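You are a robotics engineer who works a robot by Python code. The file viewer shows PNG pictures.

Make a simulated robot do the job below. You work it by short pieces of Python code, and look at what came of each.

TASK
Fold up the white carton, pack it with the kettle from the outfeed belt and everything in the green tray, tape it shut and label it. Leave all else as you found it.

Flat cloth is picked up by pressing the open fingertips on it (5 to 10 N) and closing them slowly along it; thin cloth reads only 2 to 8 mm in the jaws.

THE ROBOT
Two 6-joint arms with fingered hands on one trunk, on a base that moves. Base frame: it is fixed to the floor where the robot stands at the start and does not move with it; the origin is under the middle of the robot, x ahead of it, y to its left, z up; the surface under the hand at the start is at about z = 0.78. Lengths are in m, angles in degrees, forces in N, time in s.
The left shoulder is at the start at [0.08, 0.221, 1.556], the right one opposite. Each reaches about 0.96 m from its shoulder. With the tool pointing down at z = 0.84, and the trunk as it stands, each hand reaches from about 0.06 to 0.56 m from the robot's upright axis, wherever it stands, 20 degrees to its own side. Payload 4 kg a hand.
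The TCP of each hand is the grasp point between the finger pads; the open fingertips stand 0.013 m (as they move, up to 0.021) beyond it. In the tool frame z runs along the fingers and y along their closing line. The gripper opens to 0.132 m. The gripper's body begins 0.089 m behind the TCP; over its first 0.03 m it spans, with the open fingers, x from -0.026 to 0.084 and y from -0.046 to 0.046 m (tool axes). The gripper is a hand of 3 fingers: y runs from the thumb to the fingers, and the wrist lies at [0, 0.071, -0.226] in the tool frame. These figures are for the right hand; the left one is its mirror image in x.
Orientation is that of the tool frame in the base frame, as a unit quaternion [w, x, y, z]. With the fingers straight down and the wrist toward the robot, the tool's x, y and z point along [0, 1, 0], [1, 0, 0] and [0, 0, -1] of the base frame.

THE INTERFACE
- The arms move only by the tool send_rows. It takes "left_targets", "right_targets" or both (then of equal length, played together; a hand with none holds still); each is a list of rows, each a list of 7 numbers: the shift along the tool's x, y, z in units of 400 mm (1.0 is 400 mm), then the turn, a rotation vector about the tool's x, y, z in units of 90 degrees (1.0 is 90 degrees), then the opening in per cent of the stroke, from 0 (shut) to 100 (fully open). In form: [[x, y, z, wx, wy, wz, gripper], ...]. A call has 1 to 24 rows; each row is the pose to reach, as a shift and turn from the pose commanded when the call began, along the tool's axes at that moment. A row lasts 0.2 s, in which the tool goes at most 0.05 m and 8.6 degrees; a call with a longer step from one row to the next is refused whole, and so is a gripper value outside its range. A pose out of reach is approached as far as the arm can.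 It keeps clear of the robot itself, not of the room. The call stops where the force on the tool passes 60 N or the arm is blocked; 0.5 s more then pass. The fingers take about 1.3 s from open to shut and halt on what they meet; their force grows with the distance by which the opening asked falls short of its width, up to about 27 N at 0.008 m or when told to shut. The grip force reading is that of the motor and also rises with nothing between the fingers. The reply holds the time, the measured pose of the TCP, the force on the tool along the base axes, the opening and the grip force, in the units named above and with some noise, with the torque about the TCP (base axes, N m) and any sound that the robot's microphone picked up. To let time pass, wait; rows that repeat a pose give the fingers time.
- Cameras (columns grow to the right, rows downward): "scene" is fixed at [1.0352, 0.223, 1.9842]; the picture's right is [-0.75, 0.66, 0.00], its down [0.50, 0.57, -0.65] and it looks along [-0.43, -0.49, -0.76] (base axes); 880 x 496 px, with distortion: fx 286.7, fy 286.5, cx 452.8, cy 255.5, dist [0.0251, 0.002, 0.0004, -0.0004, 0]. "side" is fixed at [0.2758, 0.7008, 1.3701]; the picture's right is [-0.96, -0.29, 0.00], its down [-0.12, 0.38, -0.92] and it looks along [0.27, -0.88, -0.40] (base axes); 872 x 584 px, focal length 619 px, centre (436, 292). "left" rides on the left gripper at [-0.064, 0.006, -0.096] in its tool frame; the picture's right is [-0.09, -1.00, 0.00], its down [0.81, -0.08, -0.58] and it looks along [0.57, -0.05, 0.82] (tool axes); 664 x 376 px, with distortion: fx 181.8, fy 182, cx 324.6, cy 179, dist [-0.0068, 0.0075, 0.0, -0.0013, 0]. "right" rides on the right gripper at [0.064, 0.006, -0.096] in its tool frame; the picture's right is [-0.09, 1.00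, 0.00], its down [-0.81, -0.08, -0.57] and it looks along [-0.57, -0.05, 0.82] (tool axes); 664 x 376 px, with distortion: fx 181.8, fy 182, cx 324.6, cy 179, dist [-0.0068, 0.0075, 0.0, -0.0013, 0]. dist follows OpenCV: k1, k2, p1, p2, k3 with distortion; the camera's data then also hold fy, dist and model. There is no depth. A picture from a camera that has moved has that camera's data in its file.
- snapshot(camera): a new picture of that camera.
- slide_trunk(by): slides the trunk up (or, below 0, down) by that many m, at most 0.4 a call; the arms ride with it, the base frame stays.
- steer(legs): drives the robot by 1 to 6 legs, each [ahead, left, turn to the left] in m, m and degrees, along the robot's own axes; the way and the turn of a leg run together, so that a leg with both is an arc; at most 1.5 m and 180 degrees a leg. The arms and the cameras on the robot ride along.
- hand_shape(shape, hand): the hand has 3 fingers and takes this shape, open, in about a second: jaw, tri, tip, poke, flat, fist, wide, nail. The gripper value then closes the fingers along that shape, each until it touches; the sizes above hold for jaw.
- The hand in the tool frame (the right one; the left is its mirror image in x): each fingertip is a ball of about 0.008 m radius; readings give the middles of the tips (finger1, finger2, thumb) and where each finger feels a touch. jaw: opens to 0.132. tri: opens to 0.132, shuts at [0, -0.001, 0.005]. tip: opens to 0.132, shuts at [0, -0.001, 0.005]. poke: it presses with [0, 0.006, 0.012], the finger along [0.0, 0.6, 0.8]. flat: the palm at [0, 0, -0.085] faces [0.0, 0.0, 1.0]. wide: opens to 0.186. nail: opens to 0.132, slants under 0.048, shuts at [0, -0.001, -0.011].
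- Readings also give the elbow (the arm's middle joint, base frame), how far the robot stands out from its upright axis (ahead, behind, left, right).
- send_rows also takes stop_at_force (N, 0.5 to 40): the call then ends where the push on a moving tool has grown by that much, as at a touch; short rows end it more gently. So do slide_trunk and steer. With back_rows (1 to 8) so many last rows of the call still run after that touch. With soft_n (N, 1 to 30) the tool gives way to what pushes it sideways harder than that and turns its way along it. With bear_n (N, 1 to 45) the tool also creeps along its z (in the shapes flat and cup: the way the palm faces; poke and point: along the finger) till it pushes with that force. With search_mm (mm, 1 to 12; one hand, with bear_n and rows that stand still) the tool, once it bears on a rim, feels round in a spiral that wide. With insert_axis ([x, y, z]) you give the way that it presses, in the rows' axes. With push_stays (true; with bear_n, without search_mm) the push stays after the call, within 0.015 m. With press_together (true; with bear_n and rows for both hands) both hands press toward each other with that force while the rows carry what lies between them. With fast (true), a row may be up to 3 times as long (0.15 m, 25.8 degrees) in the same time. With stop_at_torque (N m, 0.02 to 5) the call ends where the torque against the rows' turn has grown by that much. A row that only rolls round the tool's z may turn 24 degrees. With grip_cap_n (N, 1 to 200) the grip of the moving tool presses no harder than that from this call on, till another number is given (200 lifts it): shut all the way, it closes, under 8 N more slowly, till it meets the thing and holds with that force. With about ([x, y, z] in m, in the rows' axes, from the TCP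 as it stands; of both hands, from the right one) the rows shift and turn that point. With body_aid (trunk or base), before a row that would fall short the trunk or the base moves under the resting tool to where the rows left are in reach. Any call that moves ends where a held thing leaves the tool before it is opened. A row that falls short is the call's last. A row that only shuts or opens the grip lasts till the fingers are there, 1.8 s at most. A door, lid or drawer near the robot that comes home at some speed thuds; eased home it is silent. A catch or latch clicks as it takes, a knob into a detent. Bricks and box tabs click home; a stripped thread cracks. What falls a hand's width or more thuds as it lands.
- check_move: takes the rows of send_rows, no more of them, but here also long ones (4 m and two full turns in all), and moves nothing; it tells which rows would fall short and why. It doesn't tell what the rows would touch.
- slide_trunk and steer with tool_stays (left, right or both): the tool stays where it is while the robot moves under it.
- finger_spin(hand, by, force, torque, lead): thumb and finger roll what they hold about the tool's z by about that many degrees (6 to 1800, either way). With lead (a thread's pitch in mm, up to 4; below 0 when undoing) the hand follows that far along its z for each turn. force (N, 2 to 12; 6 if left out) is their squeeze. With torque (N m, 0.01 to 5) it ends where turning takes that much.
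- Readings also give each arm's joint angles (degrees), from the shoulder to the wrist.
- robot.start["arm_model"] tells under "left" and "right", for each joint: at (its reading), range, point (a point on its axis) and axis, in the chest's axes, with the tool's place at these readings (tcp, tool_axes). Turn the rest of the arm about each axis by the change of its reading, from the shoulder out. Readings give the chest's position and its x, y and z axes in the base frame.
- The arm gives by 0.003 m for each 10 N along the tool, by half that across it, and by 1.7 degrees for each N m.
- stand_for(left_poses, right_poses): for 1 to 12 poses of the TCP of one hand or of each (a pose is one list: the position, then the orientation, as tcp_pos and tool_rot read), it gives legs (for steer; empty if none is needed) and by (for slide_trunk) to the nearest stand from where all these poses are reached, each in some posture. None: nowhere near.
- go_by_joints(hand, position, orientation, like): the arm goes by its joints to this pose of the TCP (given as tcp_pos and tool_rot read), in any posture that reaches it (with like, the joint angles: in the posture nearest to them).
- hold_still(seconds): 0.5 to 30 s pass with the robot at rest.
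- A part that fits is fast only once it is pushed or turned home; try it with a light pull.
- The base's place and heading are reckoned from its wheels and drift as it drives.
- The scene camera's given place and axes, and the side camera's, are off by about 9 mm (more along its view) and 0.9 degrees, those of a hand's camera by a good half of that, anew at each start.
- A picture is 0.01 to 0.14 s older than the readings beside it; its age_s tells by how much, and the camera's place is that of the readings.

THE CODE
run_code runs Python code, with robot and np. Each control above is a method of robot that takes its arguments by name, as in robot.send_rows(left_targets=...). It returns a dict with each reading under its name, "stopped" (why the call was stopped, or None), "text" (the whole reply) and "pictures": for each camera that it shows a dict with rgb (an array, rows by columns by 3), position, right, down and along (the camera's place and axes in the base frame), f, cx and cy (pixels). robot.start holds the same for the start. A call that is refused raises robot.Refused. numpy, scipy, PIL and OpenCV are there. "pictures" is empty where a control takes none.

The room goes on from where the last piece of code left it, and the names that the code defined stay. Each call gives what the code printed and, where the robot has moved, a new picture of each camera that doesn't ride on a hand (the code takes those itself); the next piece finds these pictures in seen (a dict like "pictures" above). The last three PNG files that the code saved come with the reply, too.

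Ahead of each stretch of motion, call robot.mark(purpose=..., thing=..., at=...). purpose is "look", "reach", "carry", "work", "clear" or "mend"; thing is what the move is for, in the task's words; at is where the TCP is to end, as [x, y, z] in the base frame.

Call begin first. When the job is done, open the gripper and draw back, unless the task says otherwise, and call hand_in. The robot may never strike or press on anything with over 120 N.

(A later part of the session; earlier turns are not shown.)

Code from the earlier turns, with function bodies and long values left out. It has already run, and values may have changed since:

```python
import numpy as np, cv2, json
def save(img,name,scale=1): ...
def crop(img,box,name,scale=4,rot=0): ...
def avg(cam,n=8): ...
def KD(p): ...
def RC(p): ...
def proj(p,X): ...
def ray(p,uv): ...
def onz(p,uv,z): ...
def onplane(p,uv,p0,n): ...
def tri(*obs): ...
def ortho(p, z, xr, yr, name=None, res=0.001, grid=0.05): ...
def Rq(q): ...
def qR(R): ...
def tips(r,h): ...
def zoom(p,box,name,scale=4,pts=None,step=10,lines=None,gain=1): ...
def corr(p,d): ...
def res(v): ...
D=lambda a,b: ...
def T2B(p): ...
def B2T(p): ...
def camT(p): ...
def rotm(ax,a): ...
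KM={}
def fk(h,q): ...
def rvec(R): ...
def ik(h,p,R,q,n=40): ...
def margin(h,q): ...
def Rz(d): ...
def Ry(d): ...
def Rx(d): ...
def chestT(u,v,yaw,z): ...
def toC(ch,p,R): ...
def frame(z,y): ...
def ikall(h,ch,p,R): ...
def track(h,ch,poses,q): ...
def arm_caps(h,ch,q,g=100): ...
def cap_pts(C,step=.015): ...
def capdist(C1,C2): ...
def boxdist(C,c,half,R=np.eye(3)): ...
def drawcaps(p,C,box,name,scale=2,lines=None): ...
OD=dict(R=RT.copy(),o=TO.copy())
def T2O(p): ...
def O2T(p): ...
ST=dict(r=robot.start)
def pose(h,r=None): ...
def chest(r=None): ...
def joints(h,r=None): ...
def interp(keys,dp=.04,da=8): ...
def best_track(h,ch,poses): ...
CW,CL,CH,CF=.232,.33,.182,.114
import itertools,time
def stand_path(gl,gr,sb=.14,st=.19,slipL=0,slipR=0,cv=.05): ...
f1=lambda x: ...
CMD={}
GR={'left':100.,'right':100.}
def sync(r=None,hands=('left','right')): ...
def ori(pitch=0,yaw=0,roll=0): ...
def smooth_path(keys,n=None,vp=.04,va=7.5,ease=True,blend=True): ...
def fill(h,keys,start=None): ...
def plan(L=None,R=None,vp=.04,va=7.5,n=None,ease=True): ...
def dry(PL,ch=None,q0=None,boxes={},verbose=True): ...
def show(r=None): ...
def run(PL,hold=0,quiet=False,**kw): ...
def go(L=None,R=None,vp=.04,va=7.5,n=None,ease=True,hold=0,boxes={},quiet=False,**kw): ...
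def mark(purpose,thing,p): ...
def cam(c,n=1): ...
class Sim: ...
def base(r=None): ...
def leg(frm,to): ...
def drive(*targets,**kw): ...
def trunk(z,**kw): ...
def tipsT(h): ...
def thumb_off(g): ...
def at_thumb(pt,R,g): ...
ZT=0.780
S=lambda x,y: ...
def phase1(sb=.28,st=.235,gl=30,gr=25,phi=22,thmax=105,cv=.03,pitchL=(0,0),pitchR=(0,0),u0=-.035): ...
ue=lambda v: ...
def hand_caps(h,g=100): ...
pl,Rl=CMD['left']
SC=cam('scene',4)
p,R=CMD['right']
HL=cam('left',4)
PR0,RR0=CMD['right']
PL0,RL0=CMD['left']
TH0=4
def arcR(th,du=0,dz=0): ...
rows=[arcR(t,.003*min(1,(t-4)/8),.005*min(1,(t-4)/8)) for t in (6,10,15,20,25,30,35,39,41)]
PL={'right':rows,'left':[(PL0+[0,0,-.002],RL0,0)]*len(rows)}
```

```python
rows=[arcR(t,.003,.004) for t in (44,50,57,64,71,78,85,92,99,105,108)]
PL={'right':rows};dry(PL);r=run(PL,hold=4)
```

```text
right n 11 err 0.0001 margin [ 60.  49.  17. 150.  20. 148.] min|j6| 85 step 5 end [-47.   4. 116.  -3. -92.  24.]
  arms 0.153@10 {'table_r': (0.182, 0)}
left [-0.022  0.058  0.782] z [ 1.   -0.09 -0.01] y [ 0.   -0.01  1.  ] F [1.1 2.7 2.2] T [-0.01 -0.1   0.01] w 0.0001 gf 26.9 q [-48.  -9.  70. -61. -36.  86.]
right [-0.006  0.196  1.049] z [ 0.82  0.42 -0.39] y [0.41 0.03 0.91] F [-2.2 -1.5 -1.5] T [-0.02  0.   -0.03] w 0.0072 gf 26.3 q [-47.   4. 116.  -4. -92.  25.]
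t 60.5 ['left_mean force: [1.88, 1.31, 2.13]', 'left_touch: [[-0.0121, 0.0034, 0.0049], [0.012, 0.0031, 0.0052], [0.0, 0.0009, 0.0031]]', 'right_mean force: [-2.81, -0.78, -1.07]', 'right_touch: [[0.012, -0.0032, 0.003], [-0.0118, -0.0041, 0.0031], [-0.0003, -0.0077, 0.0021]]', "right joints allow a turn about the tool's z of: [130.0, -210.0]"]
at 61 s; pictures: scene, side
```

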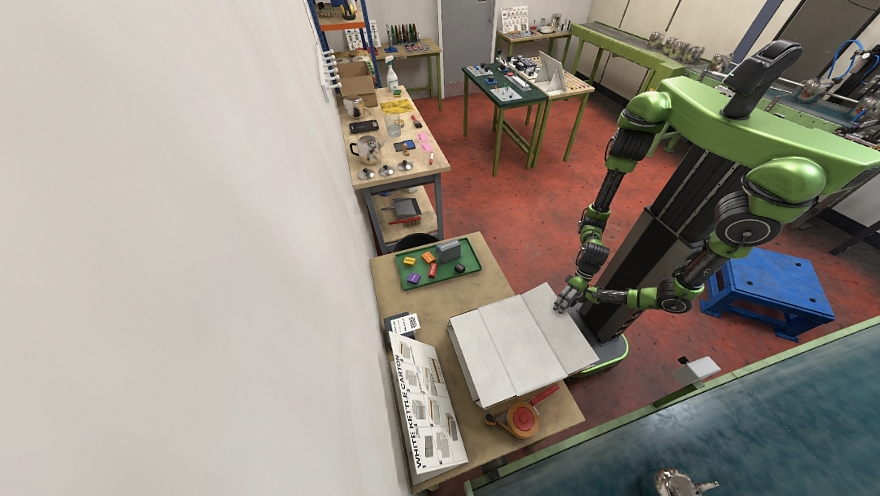

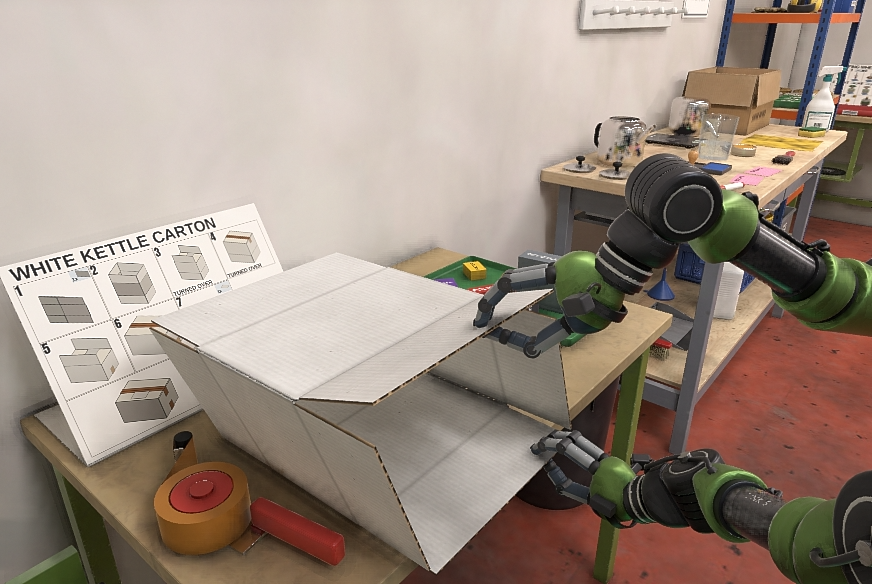

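```python
rows=[arcR(t,.0,.002) for t in (105,99,94,91,90)]
PL={'right':rows};r=run(PL,hold=5)
SD=cam('side',3);zoom(SD,(140,230,660,584),'a.png',2.8,step=20)
```

```text
left [-0.023  0.057  0.782] z [ 1.   -0.09 -0.01] y [ 0.01 -0.01  1.  ] F [0.6 1.2 0.2] T [-0.03 -0.08 -0.01] w 0.0001 gf 26.6 q [-48.  -9.  70. -61. -36.  86.]
right [-0.009  0.124  1.057] z [ 0.82  0.42 -0.39] y [0.41 0.03 0.91] F [-0.  -1.  -0.7] T [-0.   -0.04 -0.05] w 0.007 gf 26.9 q [-39.  -3. 126.   0. -95.  18.]
t 62.6 ['left_mean force: [0.52, 0.69, 1.07]', 'left_touch: [[-0.0115, 0.0032, 0.0049], [0.0108, 0.003, 0.0045], [-0.0005, -0.0003, 0.0032]]', 'right_mean force: [-0.76, -0.13, -0.74]', 'right_touch: [[0.0113, -0.0049, 0.0028], [-0.0114, -0.004, 0.0031], [0.0004, -0.0078, 0.0019]]', "right joints allow a turn about the tool's z of: [140.0, -200.0]"]
at 63 s; pictures: scene, side, a.png
```

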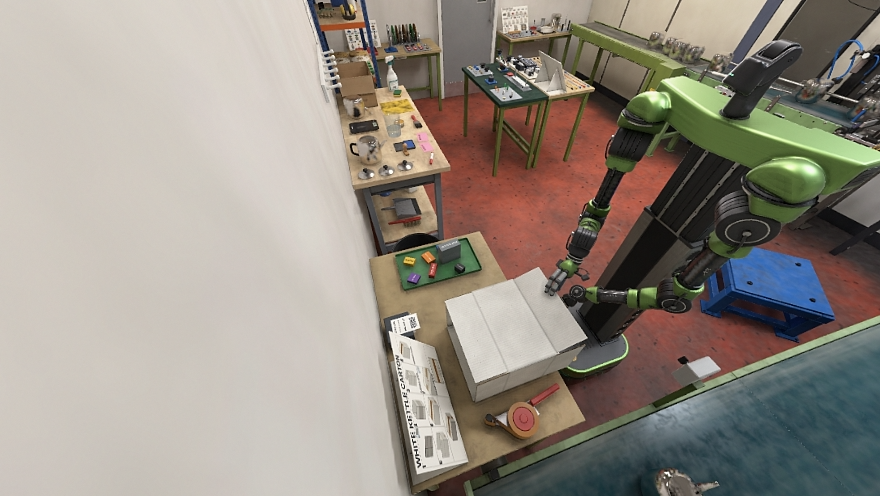

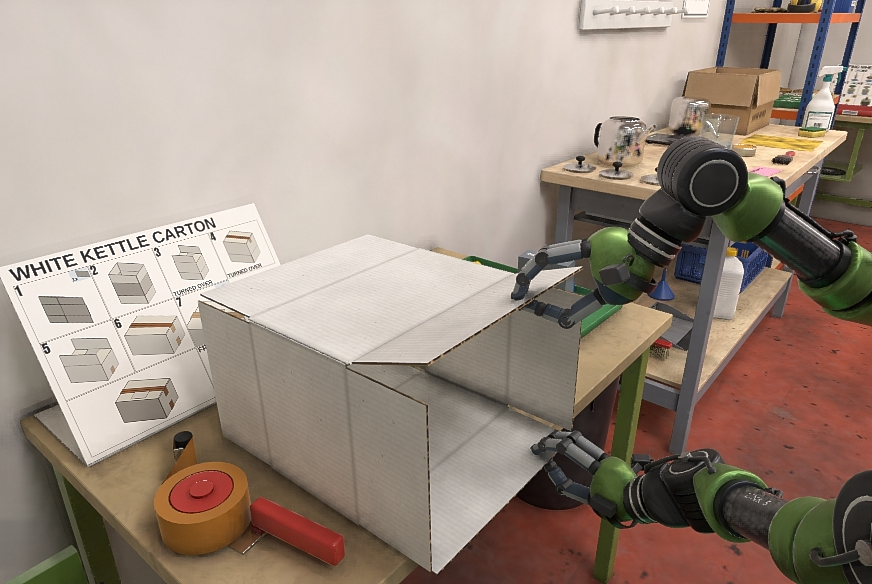

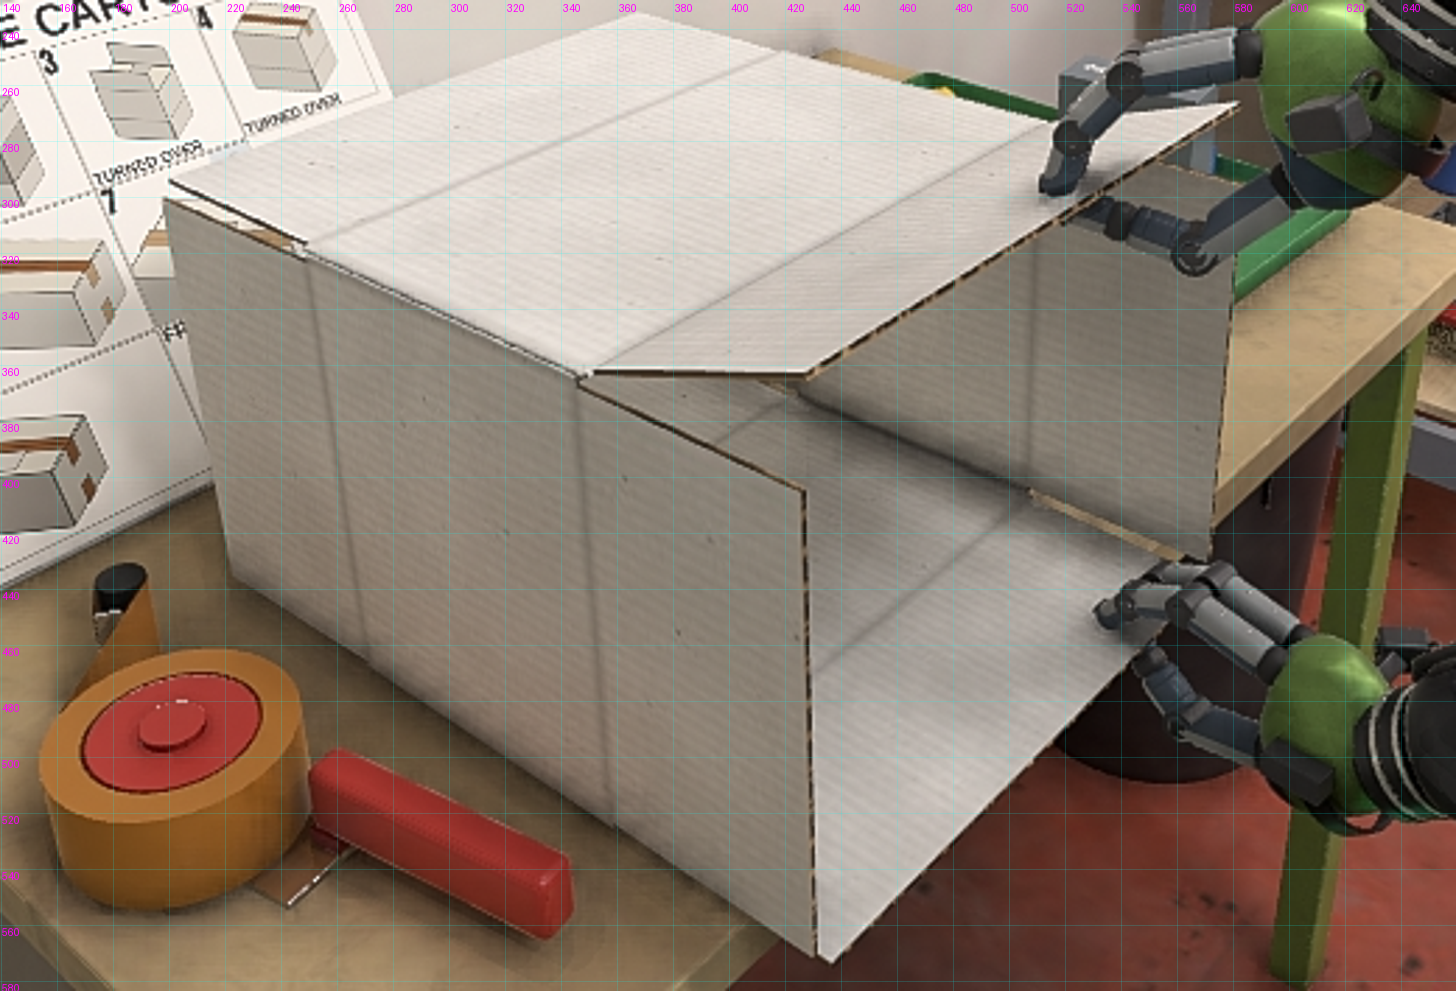

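```python
def gunR(d,e):
    d=np.array(d,float);e=np.radians(e);Z=np.array([0,0,1.]);a=-np.cos(e)*d-np.sin(e)*Z;b=-np.sin(e)*d+np.cos(e)*Z;return np.array([a,b,np.cross(a,b)]).T
def graspG(beta,ys,da=-.19):
    b=np.radians(beta);return np.array([da,.030,0]),frame((np.cos(b),0,-np.sin(b)),(0,ys,0))
def tape_poses(c,d,top,gp,gR,es=(92,60,45,45,75)):
    d=np.array(d,float);c=np.array([c[0],c[1],top]);Z=np.array([0,0,1.]);r=.012
    K=[(c-d*(CL/2+r)-Z*.05,es[0]),(c-d*(CL/2+r)+Z*r,es[0]),(c-d*.05+Z*r,es[1]),(c+d*(CL/2+r)+Z*r,es[2]),(c+d*(CL/2+r)-Z*.05,es[3]),(c+d*(CL/2+.03)-Z*.05,es[4])]
    return interp([(p+gunR(d,e)@gp,gunR(d,e)@gR) for p,e in K],.06,12)
GUN0=(np.array([.342,.407,.811]),Rz(9))
def scan(c,d,top,betas,stands):
    for beta in betas:
        for ys in (1,-1):
            gp,gR=graspG(beta,ys);P=tape_poses(c,d,top,gp,gR);out=[]
            for st in stands:
                ch=chestT(*st);m,Q=best_track('left',ch,P)
                pk=ikall('left',ch,GUN0[0]+GUN0[1]@gp,GUN0[1]@gR)
                out.append((f1(m),f1(max([margin('left',q).min() for q in pk]+[-9]))))
            print(beta,ys,out)
stands=[(-.5,.05,0,1.43),(-.42,.05,0,1.5),(-.42,.05,0,1.58),(-.35,.0,0,1.58)]
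t0=time.time()
print('X');scan((.15,.06),(0,1,0),1.076,(40,65,90),stands)
print("Y'");scan((.19,.03),(1,0,0),1.076,(40,65,90),stands)
print(time.time()-t0)
```

```text
X
40 1 [(-5.2, 54.5), (-99.0, 54.5), (-1.5, 11.7), (-99.0, 31.9)]
40 -1 [(16.1, 64.5), (16.6, 64.8), (19.4, 30.4), (8.4, 46.9)]
65 1 [(8.3, 39.7), (5.2, 42.2), (7.3, 27.8), (2.2, 42.5)]
65 -1 [(20.7, 46.1), (13.1, 52.5), (22.5, 37.1), (12.2, 54.3)]
90 1 [(17.5, 20.6), (10.9, 32.4), (13.4, -9.0), (9.1, -9.0)]
90 -1 [(22.1, 30.8), (11.0, 37.9), (3.4, -9.0), (4.9, 33.1)]
Y'
40 1 [(-24.3, 54.5), (-17.6, 54.5), (-18.6, 11.7), (-99.0, 31.9)]
40 -1 [(-99.0, 64.5), (-99.0, 64.8), (-99.0, 30.4), (-99.0, 46.9)]
65 1 [(-18.4, 39.7), (-12.2, 42.2), (-13.9, 27.8), (-66.1, 42.5)]
65 -1 [(-99.0, 46.1), (-99.0, 52.5), (-99.0, 37.1), (-99.0, 54.3)]
90 1 [(-11.6, 20.6), (-7.2, 32.4), (-8.5, -9.0), (-75.7, -9.0)]
90 -1 [(-99.0, 30.8), (-99.0, 37.9), (-99.0, -9.0), (-99.0, 33.1)]
7.568471670150757
at 63 s; pictures: none, as the robot has not moved
```

```python
sync();PL0,RL0=CMD['left'];PR0,RR0=CMD['right']
E0=np.array([.367,0,ZT+.001])
def tube(al,uE,dv,dz=0,lagL=0,lagR=0):
    M=Ry(al);E=np.array([uE,dv,ZT+.001+dz])
    return (E+M@(PL0-E0),Ry(al-lagL)@RL0,0),(E+M@(PR0-E0),Ry(al-lagR)@RR0,0)
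AA=[tube(a,.367-.15*(a/38)**1.3,-.05*a/38,0,0,a*.45) for a in (2,6,11,16,21,26,31,35,38)]
s=Sim(chest());s.go('A',[a[0] for a in AA],[a[1] for a in AA])
pr,Rr,_=s.cur('right');pl,Rl,_=s.cur('left');print(pl,pr)
s.go('B',None,[(pr,Rr,35),(pr-.06*Rr[:,2],),((.02,-.22,1.13),ori(25,25),20)])
DZ=.105;s.ch=(s.ch[0]+[0,0,DZ],s.ch[1])
al=np.degrees(np.arcsin((pl[2]+DZ-ZT)/.391));uE=pl[0]+.391*np.cos(np.radians(al));print(al,uE)
CC=[tube(a,uE,-.05,0,np.interp(a,[al,90],[al-38,32]))[0] for a in np.linspace(al,90,6)]
s.go('C',CC);print(s.cur('left'))
```

```text
-- A
left n 8 err 0.0001 margin [ 56.  50.  18. 113.   1.  97.] min|j6| 40 step 13 end [ -50.   -5.  129.   -7. -114.   43.]
right n 8 err 0.1064 margin [ 69.  66.  20. 136.   0. 147.] min|j6| 98 step 8 end [ -19.   36.  119.   28. -115.   25.]
  arms -0.026@7 {'table_l': (0.018, 0), 'table_r': (0.26, 0)}
[-0.09   0.007  1.022] [0.144 0.097 1.333]
-- B
right n 15 err 0.0608 margin [ 84.  68.   7. 131.   0. 138.] min|j6| 115 step 8 end [  23.    2.  136.   21. -115.  -34.]
  arms -0.027@3 {'table_r': (0.322, 14)}
62.442960713833386 0.09134521687860558
-- C
left n 7 err 0.0784 margin [ 60.  64.  19. 154.   0. 131.] min|j6| 115 step 7 end [ -27.   29.   98.   10. -115.   31.]
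  arms 0.099@2 {'table_l': (0.346, 0)}
(array([ 0.147, -0.022,  1.21 ]), array([[ 0.049,  0.685,  0.727],
       [ 0.972,  0.135, -0.192],
       [-0.229,  0.716, -0.659]]), 0.0)
at 63 s; pictures: none, as the robot has not moved
```

```python
r=robot.hold_still(seconds=2.0);ST['r']=r
for h in KM: print(h,np.array(r[h+'_mean force'] if h+'_mean force' in r else r[h+'_force'])@OD['R'])
print(r['text'])
SD=cam('side',4)
def box_lines(c,M,th=90,h=(CL,CW,CH+2*CF)):
    out=[]
    hx=np.array([CH/2+CF,CH/2,-CH/2,-CH/2-CF]);t=np.radians(th)
    cs=np.array([[CL/2,0],[-CL/2,0],[-CL/2-CW*np.cos(t),CW*np.sin(t)],[CL/2-CW*np.cos(t),CW*np.sin(t)]]);cs-=cs.mean(0)
    P=lambda x,i:c+M@np.array([x,cs[i%4][0],cs[i%4][1]])
    for i in range(4):
        out.append((P(hx[0],i),P(hx[3],i)))
        for x in hx: out.append((P(x,i),P(x,i+1)))
    return out
zoom(SD,(140,230,660,584),'a.png',2.8,step=0,lines=box_lines(np.array([.162,.164,ZT+CW/2+.002]),Rz(.5)))
```

```text
left [0.13  0.574 0.88 ]
right [-0.973 -0.967 -0.65 ]
t: 64.6
left_tcp_pos: [0.3346, -0.0536, 0.782]
left_tool_rot: [0.602, 0.608, 0.366, 0.367]
left_force: [0.3, 0.8, 1.8]
left_mean force: [0.34, 0.48, 0.88]
left_torque: [-0.04, -0.05, 0.03]
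left_grip_width: 0.0001
left_grip_force: 26.9
left_shape: jaw
left_fingertips: [[-0.0118, 0.0084, 0.0054], [0.0116, 0.0084, 0.0051], [0.0003, -0.006, 0.0021]]
left_touch: [[-0.0124, 0.0032, 0.0047], [0.0107, 0.0033, 0.0041], [0.0002, 0.0004, 0.003]]
left_joint angles: [-47.9, -9.4, 0.0, 69.9, -60.9, -36.5, 86.1]
left_elbow: [0.0412, 0.314, 1.0572]
right_tcp_pos: [0.3736, 0.0033, 1.0569]
right_tool_rot: [0.343, 0.613, 0.563, 0.435]
right_force: [-2.1, -0.9, -0.3]
right_mean force: [-1.27, -0.52, -0.65]
right_torque: [-0.02, -0.07, -0.04]
right_grip_width: 0.007
right_grip_force: 26.6
right_shape: jaw
right_fingertips: [[0.0117, 0.0008, 0.0029], [-0.0117, 0.0011, 0.0014], [-0.0004, -0.0145, 0.0018]]
right_touch: [[0.0115, -0.0045, 0.0028], [-0.0121, -0.003, 0.0032], [0.0002, -0.0078, 0.002]]
right_joint angles: [-39.2, -2.9, 0.0, 125.8, 0.1, -94.7, 18.0]
right_elbow: [-0.0994, -0.1132, 1.0529]
trunk travel left (down, up): [-0.684, 0.156]
robot x, y, heading: [-0.1103, 0.1178, -22.5]
stands out: [0.51, 0.29, 0.322, 0.322]
chest position: [-0.1092, 0.1177, 1.4323]
chest axes: [[0.9238, -0.3829, -0.001], [0.3829, 0.9238, -0.0001], [0.001, -0.0003, 1.0]]
at 65 s; pictures: scene, side, a.png
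```

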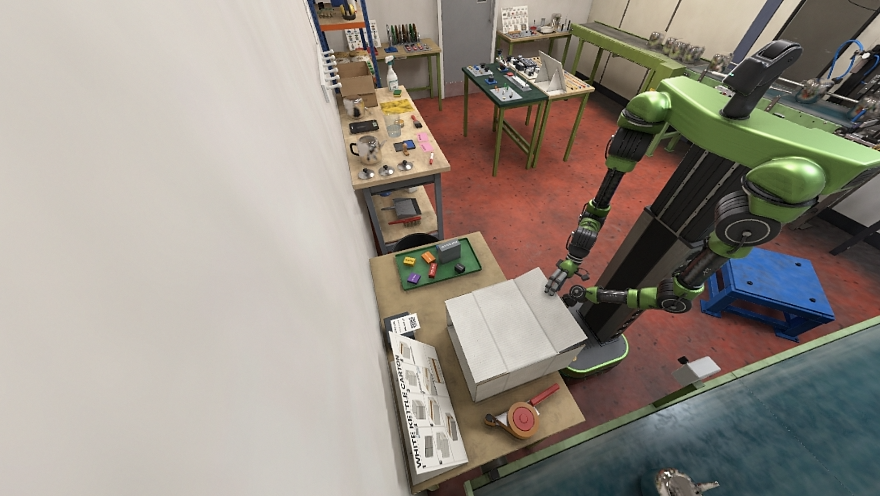

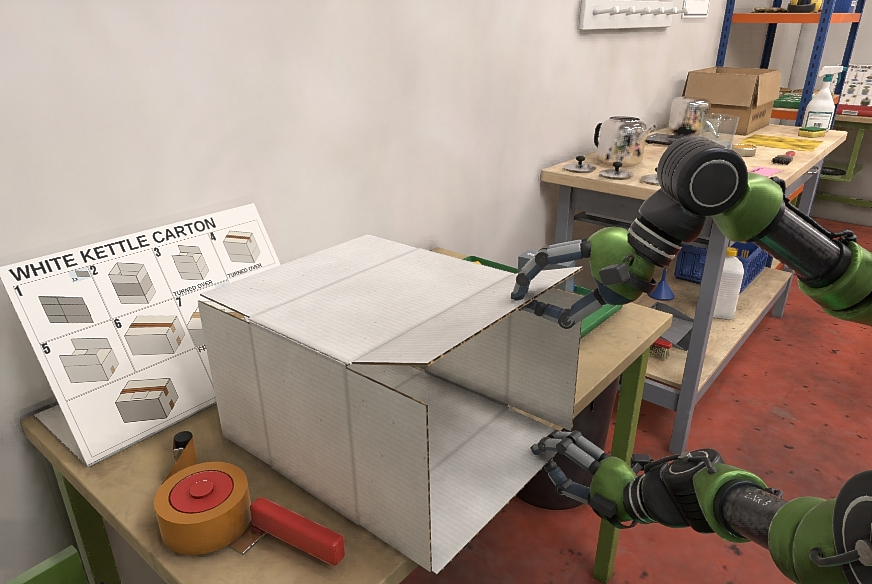

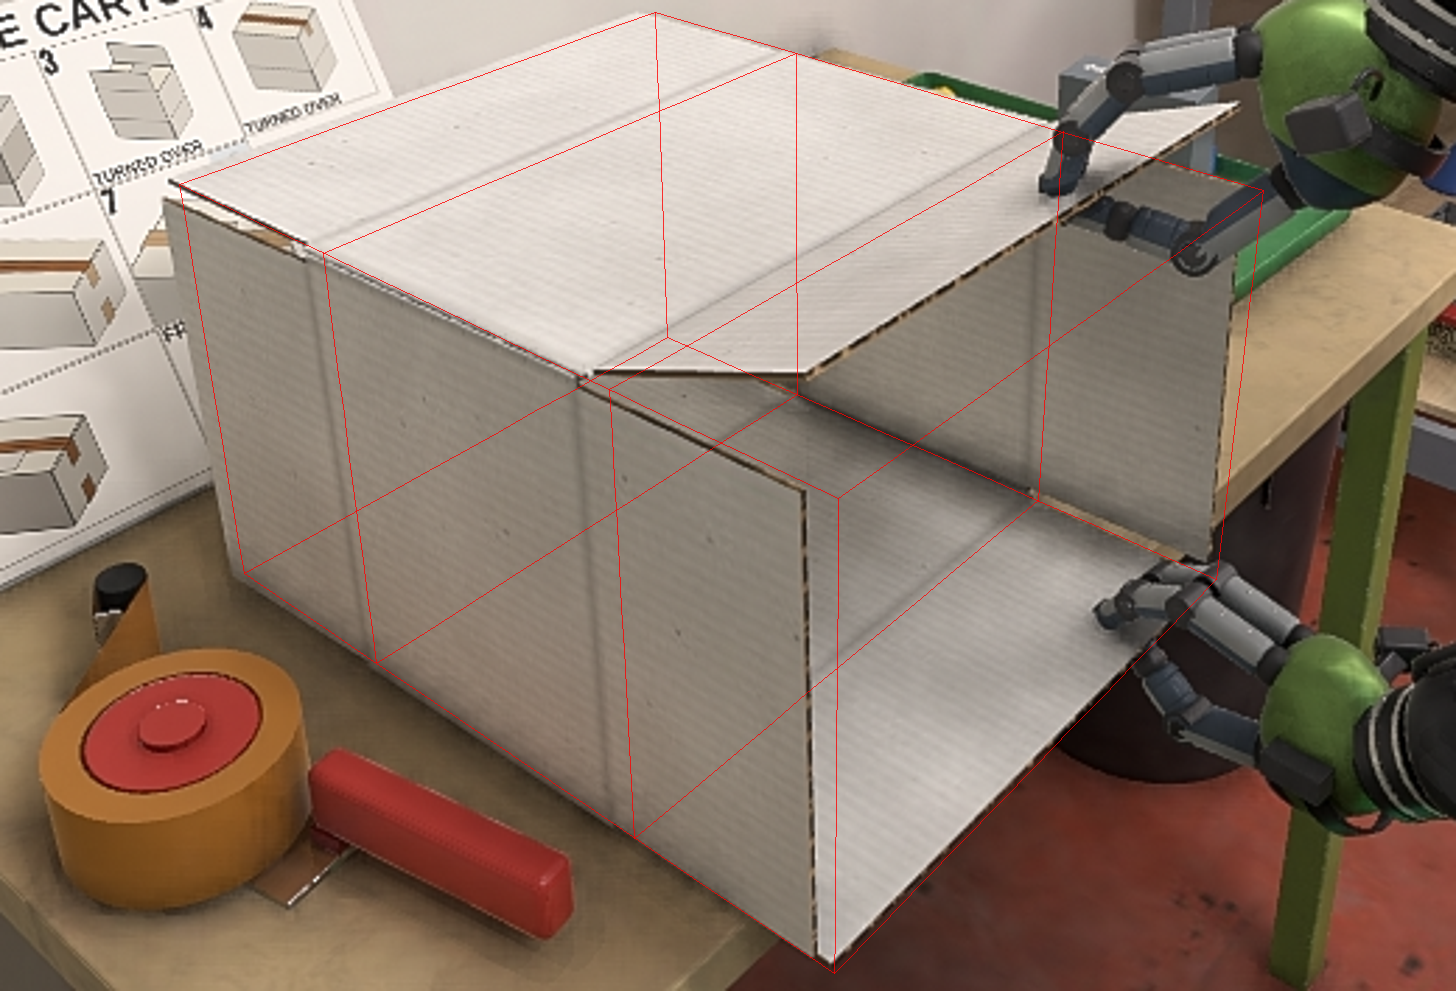

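```python
def show(r=None):
    r=r or ST['r']
    if r.get('stopped'): print('STOPPED:',r['stopped'])
    for h in KM:
        p,R=pose(h,r);print(h,p.round(4),'z',R[:,2].round(2),'y',R[:,1].round(2),'F',(np.array(r[h+'_force'])@OD['R']).round(1),('Fm '+str((np.array(r[h+'_mean force'])@OD['R']).round(2))) if h+'_mean force' in r else '','T',(np.array(r[h+'_torque'])@OD['R']).round(2),'w',r[h+'_grip_width'],'gf',r[h+'_grip_force'],'q',np.degrees(joints(h,r)).round(0))
    ex=[l for l in r['text'].split('\n') if not any(l.startswith(a) for a in ('t:','left_tcp','left_tool','left_force:','left_mean','right_mean','left joints allow','right joints allow','left_torque','left_grip','left_shape','left_fingertips','left_joint','left_elbow','right_tcp','right_tool','right_force:','right_torque','right_grip','right_shape','right_fingertips','right_joint','right_elbow','trunk travel','robot x','stands out','chest','stopped in'))]
    print('t',r['t'],ex)
P90=CMD['right'][0].copy();RR0=CMD['right'][1]
def arc2(th): 
    t=np.radians(th);return (P90+[-.002,-CW*(np.cos(t)-np.cos(np.radians(92))),CW*(np.sin(t)-1)],RR0,0)
mark('work','white carton',arc2(90)[0])
PL={'right':[arc2(t) for t in (95,101,107,113,117,119,119,116,110,103,96,92,90)]};dry(PL);r=run(PL,hold=6)
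```

```text
right n 13 err 0.0002 margin [ 56.  63.  21. 159.  20. 144.] min|j6| 88 step 4 end [-38.  -3. 126.   1. -95.  17.]
  arms 0.139@5 {'table_r': (0.221, 5)}
left [-0.023  0.057  0.782] z [ 1.   -0.09 -0.01] y [ 0.01 -0.01  1.  ] F [-0.2  0.5  0.5] Fm [-0.83 -0.12  0.74] T [ 0.01 -0.06  0.04] w 0.0006 gf 26.8 q [-48.  -9.  70. -61. -37.  86.]
right [-0.01   0.115  1.057] z [ 0.82  0.42 -0.39] y [0.42 0.03 0.91] F [ 0.7 -0.4 -2.6] Fm [ 0.51 -0.28 -2.19] T [-0.   -0.02 -0.01] w 0.0064 gf 26.9 q [-38.  -4. 127.   1. -95.  17.]
t 68.5 ['left_touch: [[-0.0124, 0.0038, 0.0039], [0.0109, 0.0029, 0.0054], [0.0006, -0.0019, 0.003]]', 'right_touch: [[0.0105, -0.0052, 0.0033], [-0.0122, -0.0051, 0.0028], [0.0, -0.0081, 0.002]]']
at 69 s; pictures: scene, side
```

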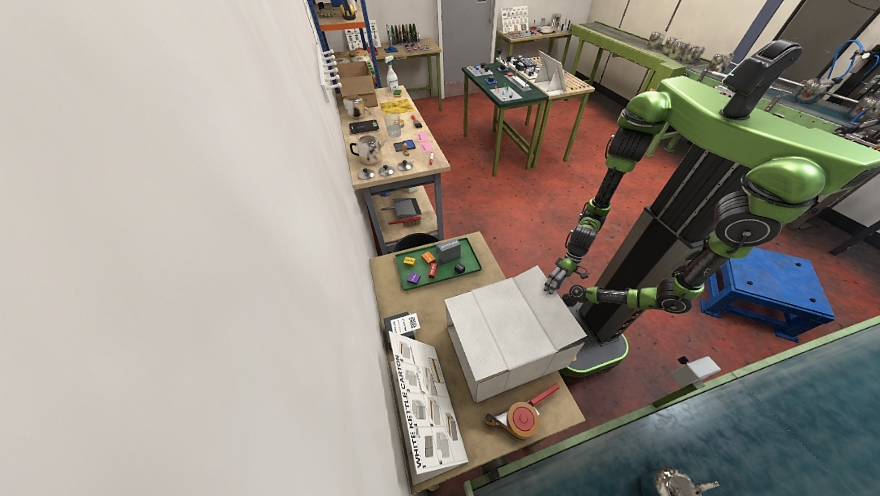

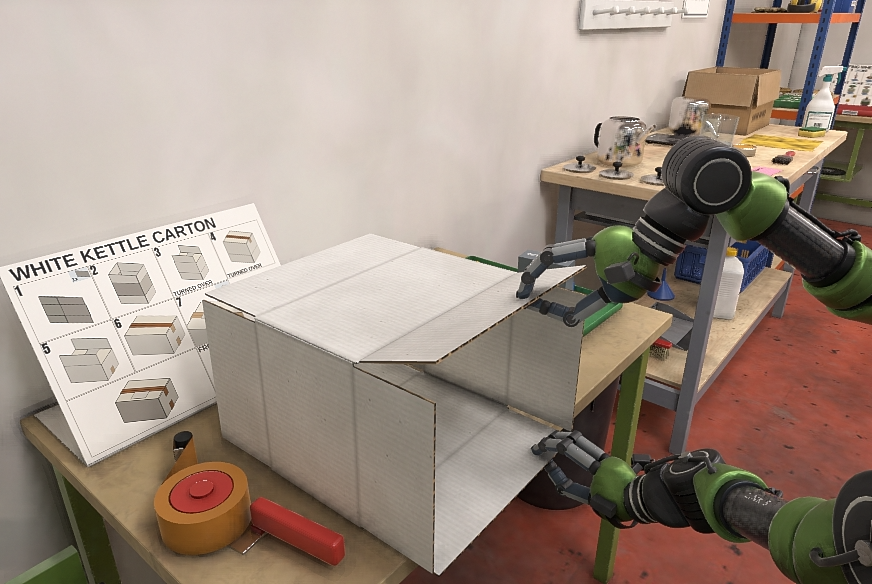

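```python
sync();p,R=CMD['right']
mark('clear','white carton',(-.02,-.2,.92))
PL=plan(None,[(p-.035*R[:,2]+[0,0,-.003],None,35),(p-.075*R[:,2]+[0,-.03,-.005],None,50),((-.07,-.12,1.0),ori(15,35),80),((-.02,-.2,.92),ori(10,45),100)],vp=.035)
PL['right']=[(p+[0,0,-.003],R,15),(p+[0,0,-.004],R,30)]+[(a,b,max(g,30)) for a,b,g in PL['right']]
dry(PL);r=run(PL)
SD=cam('side',3)
zoom(SD,(140,230,660,584),'a.png',2.8,step=0,lines=box_lines(np.array([.167,.165,ZT+CW/2+.002]),Rz(.5)))
```

```text
right n 17 err 0.0001 margin [ 68.  37.   5. 125.  17.  91.] min|j6| 81 step 13 end [ 34. -11. 103.  39. -84. -81.]
  arms 0.153@7 {'table_r': (0.063, 16)}
!! off right 0.1374 11.9
left [-0.023  0.057  0.782] z [ 1.   -0.09 -0.01] y [ 0.01 -0.01  1.  ] F [ 0.4  0.3 -0.3]  T [0.   0.   0.04] w 0.0006 gf 27.2 q [-48.  -9.  70. -61. -37.  86.]
right [-0.069 -0.106  1.007] z [ 0.79  0.55 -0.27] y [0.23 0.14 0.96] F [ 0.8 -0.7  0.5]  T [-0.02  0.04  0.04] w 0.1084 gf 0.0 q [ 14. -29. 134.  26. -81. -46.]
t 71.5 ['left_touch: [[-0.0117, 0.0034, 0.0038], [0.0114, 0.0029, 0.0042], [-0.0004, -0.0003, 0.0028]]', "right hand out of reach, approached as far as the arm can: row 13 (row 13: the arm would meet the robot's body; short by 0.027 m and 2.0 degrees)"]
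at 71 s; pictures: scene, side, a.png
```

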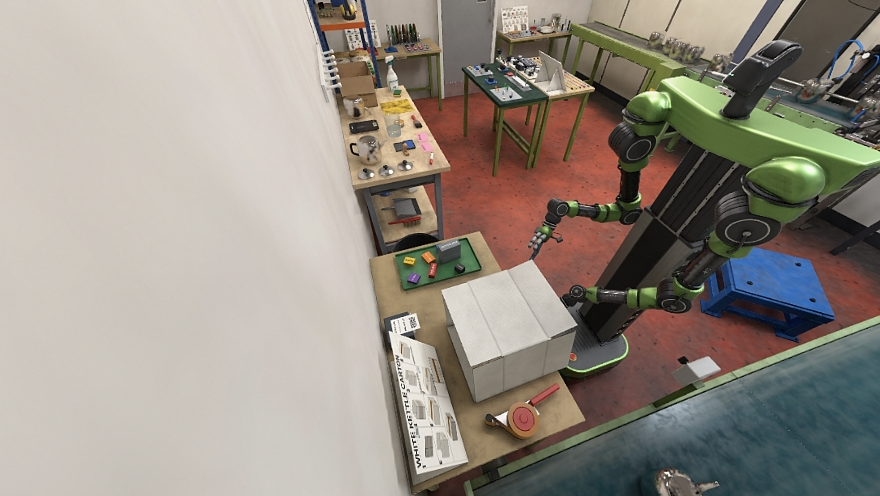

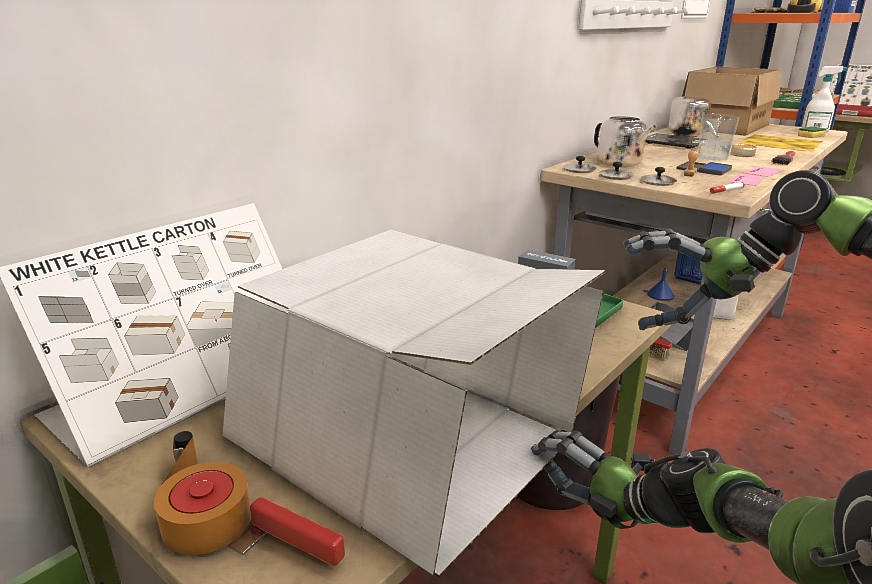

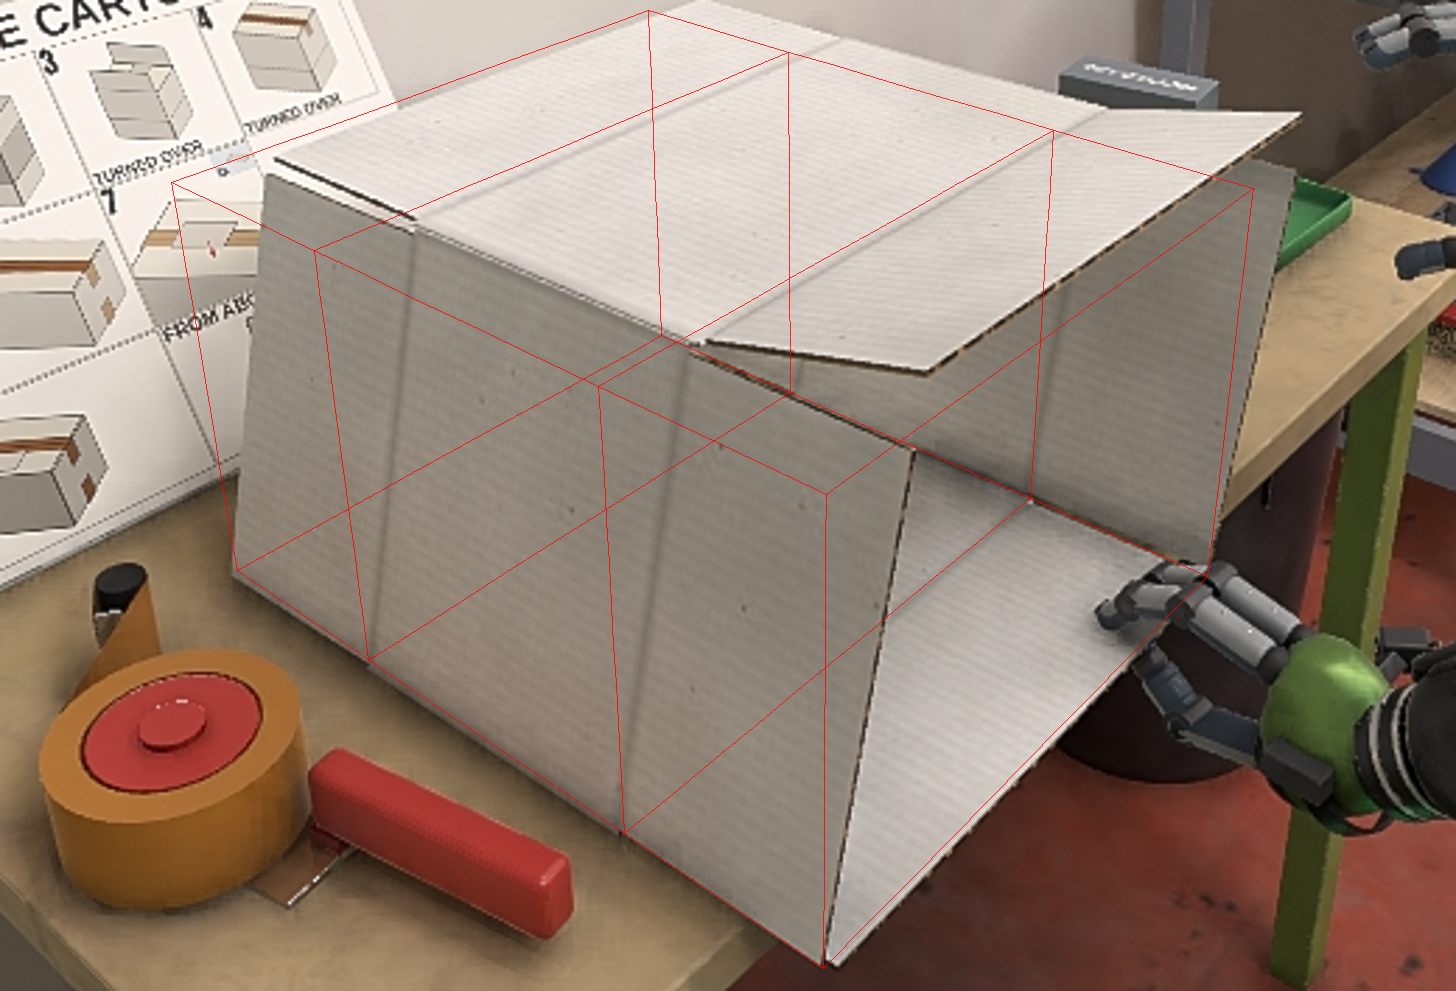

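```python
for h in KM: KM[h]['lim'][2,1]=np.radians(133)
def rows_of(h,v):
    p0,R0=CMD[h];return [[*map(float,R0.T@(p-p0)/.4),*map(float,np.degrees(rvec(R0.T@R))/90),float(np.clip(g,0,100))] for p,R,g in v]
def check(PL):
    n=len(next(iter(PL.values())));idx=np.unique(np.linspace(0,n-1,min(n,24)).round().astype(int))
    r=robot.check_move(**{h+'_targets':rows_of(h,[v[i] for i in idx]) for h,v in PL.items()});return r['text']
sync();GR['right']=80
PL0,RL0=CMD['left'];E0=np.array([.372,0,ZT+.001]);RP=E0[0]-PL0[0]
def tl(al,uE,pitch,dz=0,dv=0): return (np.array([uE,dv,ZT+.001+dz])+Ry(al)@(PL0-E0),Ry(pitch)@RL0,0)
PL=plan([tl(2,.371,2),tl(8,.36,11),tl(17,.32,25),tl(25,.283,36)],[((.0,-.17,.97),ori(12,45),100),((.03,-.17,.90),ori(10,50),100)],vp=.025,va=5)
dry(PL);print(check(PL))
```

```text
left n 9 err 0.0001 margin [ 60.  49.  10. 110.  18.  93.] min|j6| 38 step 12 end [-42. -14. 123.  -6. -97.  37.]
right n 9 err 0.0001 margin [ 80.  39.   2. 125.  27.  92.] min|j6| 80 step 6 end [ 26.  -4.  92.  39. -80. -80.]
  arms 0.157@1 {'table_l': (0.011, 0), 'table_r': (0.038, 8)}
right hand would fall short: row 1, 2, 3, 4, 5, 6, 7, 8, 9 (row 1: the arm would meet the robot's body; short by 0.009 m and 1.0 degrees; another posture of the arm reaches the last pose; with body_aid the robot looks for a place from which the rows are in reach)
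left fingertips at the last pose, as now bent (base frame): [[0.288, -0.048, 0.952], [0.299, -0.026, 0.951], [0.285, -0.034, 0.941]]
right fingertips at the last pose, as now bent (base frame): [[0.305, -0.265, 0.959], [0.315, -0.287, 0.958], [0.289, -0.287, 0.836]]
at 71 s; pictures: scene, side
```

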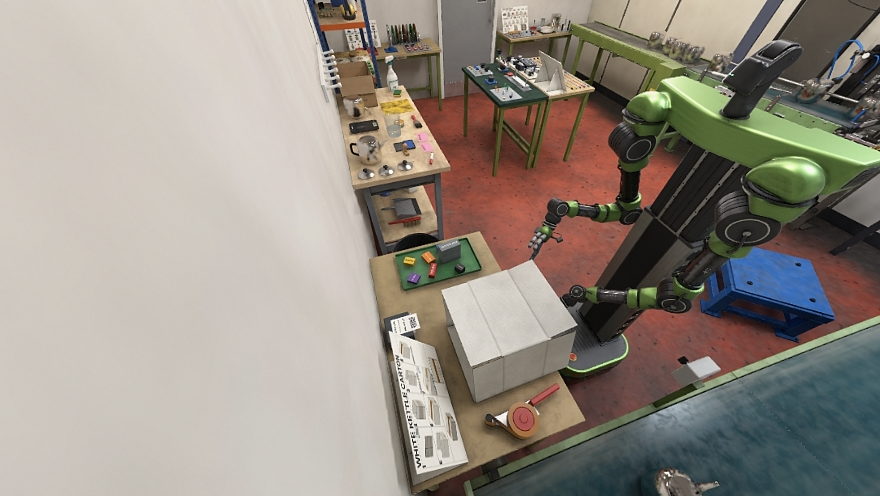

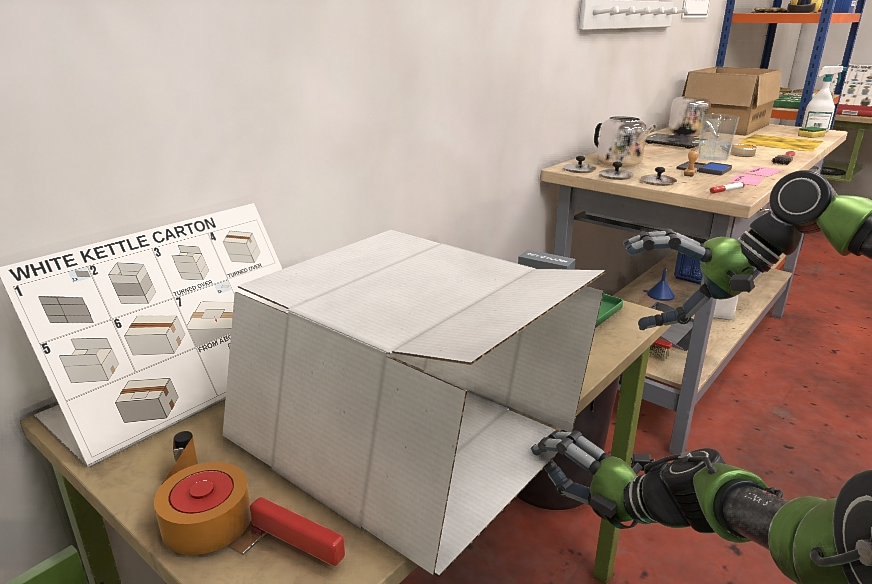

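```python
for h in KM: KM[h]['lim'][2,1]=np.radians(146)
Lk=[tl(2,.371,2),tl(8,.36,11),tl(17,.32,25),tl(25,.283,36)]
for Rk in ([((-.03,-.108,.99),ori(14,30),100),((.03,-.13,.94),ori(12,35),100),((.08,-.16,.90),ori(10,45),100)],):
    PL=plan(Lk,Rk,vp=.025,va=5);dry(PL);print(check(PL))
```

```text
left n 10 err 0.0001 margin [ 60.  49.  23. 109.  18.  93.] min|j6| 38 step 11 end [-42. -14. 123.  -6. -97.  37.]
right n 10 err 0.0000 margin [ 86.  38.  14. 126.  35. 100.] min|j6| 72 step 7 end [ 21.  -0.  88.  38. -73. -72.]
  arms 0.111@5 {'table_l': (0.011, 0), 'table_r': (0.038, 9)}
every row is in reach
left fingertips at the last pose, as now bent (base frame): [[0.288, -0.048, 0.952], [0.299, -0.026, 0.951], [0.285, -0.034, 0.941]]
right fingertips at the last pose, as now bent (base frame): [[0.356, -0.276, 0.959], [0.364, -0.299, 0.958], [0.339, -0.296, 0.836]]
at 71 s; pictures: scene, side
```

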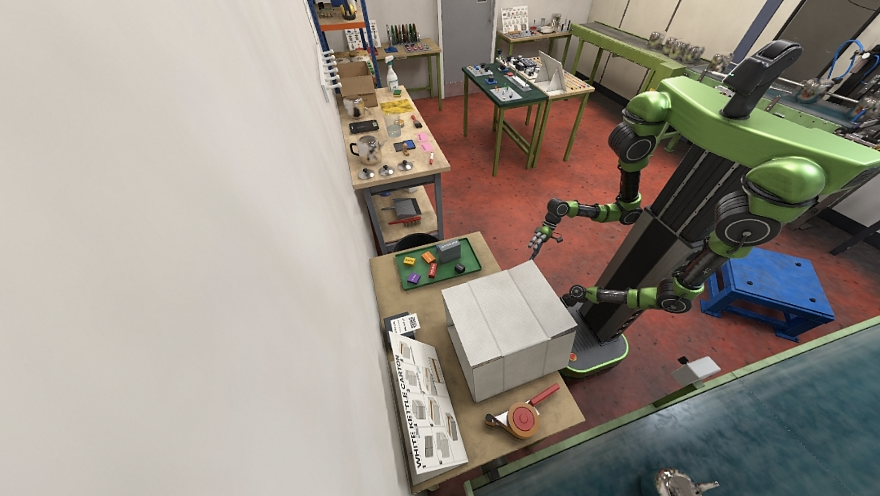

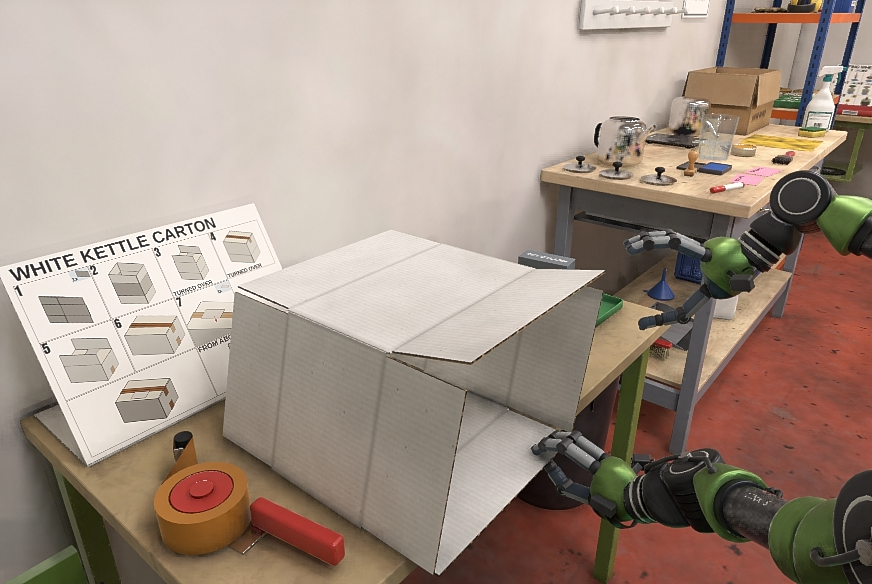

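```python
def go(L=None,R=None,vp=.04,va=7.5,n=None,ease=True,hold=0,boxes={},quiet=False,**kw):
    PL=plan(L,R,vp,va,n,ease);return ex(PL,hold,boxes,quiet,**kw)
def ex(PL,hold=0,boxes={},quiet=False,**kw):
    dry(PL,boxes=boxes,verbose=not quiet);t=check(PL)
    if not t.startswith('every row is in reach'): raise RuntimeError(t)
    return run(PL,hold,quiet,**kw)
mark('work','white carton',(.15,.057,1.17))
r=run(PL,hold=2)
```

```text
left [-0.074  0.057  0.949] z [ 0.81 -0.09 -0.58] y [ 0.59 -0.01  0.81] F [ 0.8  0.6 -0.6] Fm [-0.28  1.   -0.87] T [-0.05 -0.07  0.  ] w 0.0008 gf 26.6 q [-43. -15. 124.  -7. -97.  37.]
right [ 0.079 -0.16   0.899] z [ 0.7   0.69 -0.17] y [0.12 0.12 0.98] F [-0.3 -0.4  0.5] Fm [ 0.42  0.05 -0.54] T [-0.03 -0.   -0.01] w 0.132 gf 0.1 q [ 21.  -1.  89.  38. -73. -72.]
t 73.9 ['left_touch: [[-0.0111, 0.0023, 0.0045], [0.0116, 0.003, 0.0049], [-0.0002, -0.0014, 0.003]]']
at 74 s; pictures: scene, side
```

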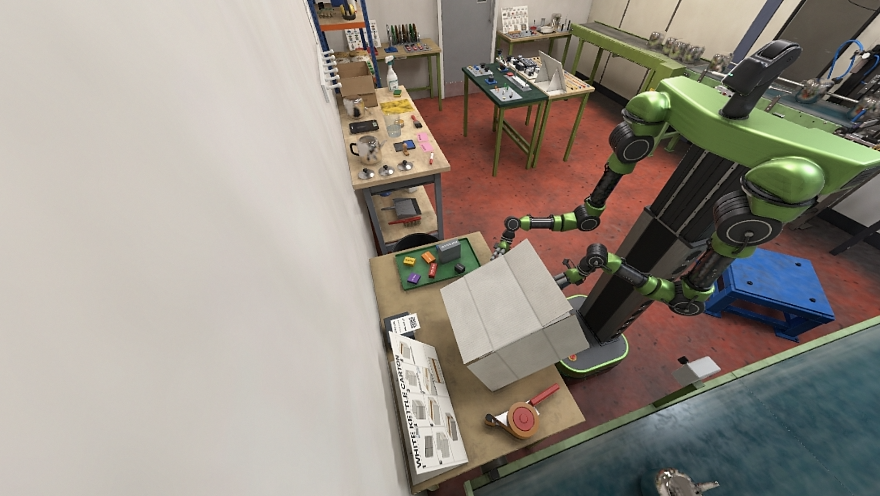

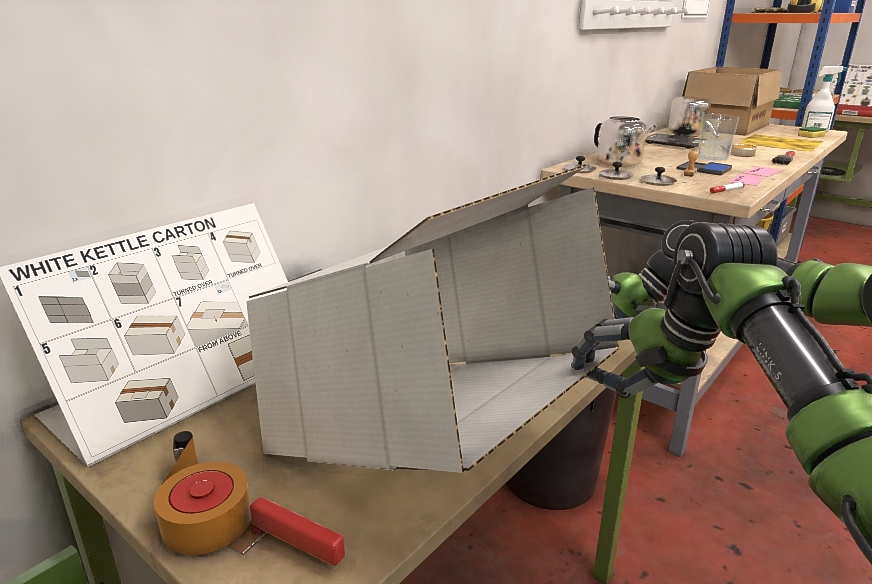

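```python
r=trunk(1.583)
SD=cam('side',3);SC=cam('scene',3)
p=pose('left')[0];al=np.degrees(np.arcsin((p[2]-ZT)/RP));uE=p[0]+RP*np.cos(np.radians(al));print(al,uE)
c=np.array([uE,.165,ZT])+Ry(al)@np.array([-.205,0,CW/2])
zoom(SD,(140,100,660,584),'a.png',2.4,step=0,lines=box_lines(c,Ry(al),80))
```

```text
left [-0.076  0.056  1.099] z [ 0.8  -0.09 -0.59] y [ 0.59 -0.01  0.81] F [ 0.9  0.9 -0.9]  T [-0.05  0.08 -0.04] w 0.0007 gf 27.3 q [-43. -15. 124.  -7. -97.  38.]
right [ 0.08  -0.161  1.05 ] z [ 0.7   0.69 -0.18] y [0.12 0.12 0.98] F [ 0.6  0.7 -0.9]  T [0.01 0.02 0.  ] w 0.132 gf 0.1 q [ 21.  -1.  89.  38. -73. -72.]
t 76.4 ['left_touch: [[-0.0106, 0.0047, 0.0036], [0.0118, 0.0039, 0.0039], [0.0, -0.0002, 0.0042]]']
chest [-0.497  0.045  1.583]
53.75621974129672 0.15712953013543196
at 76 s; pictures: scene, side, a.png
```

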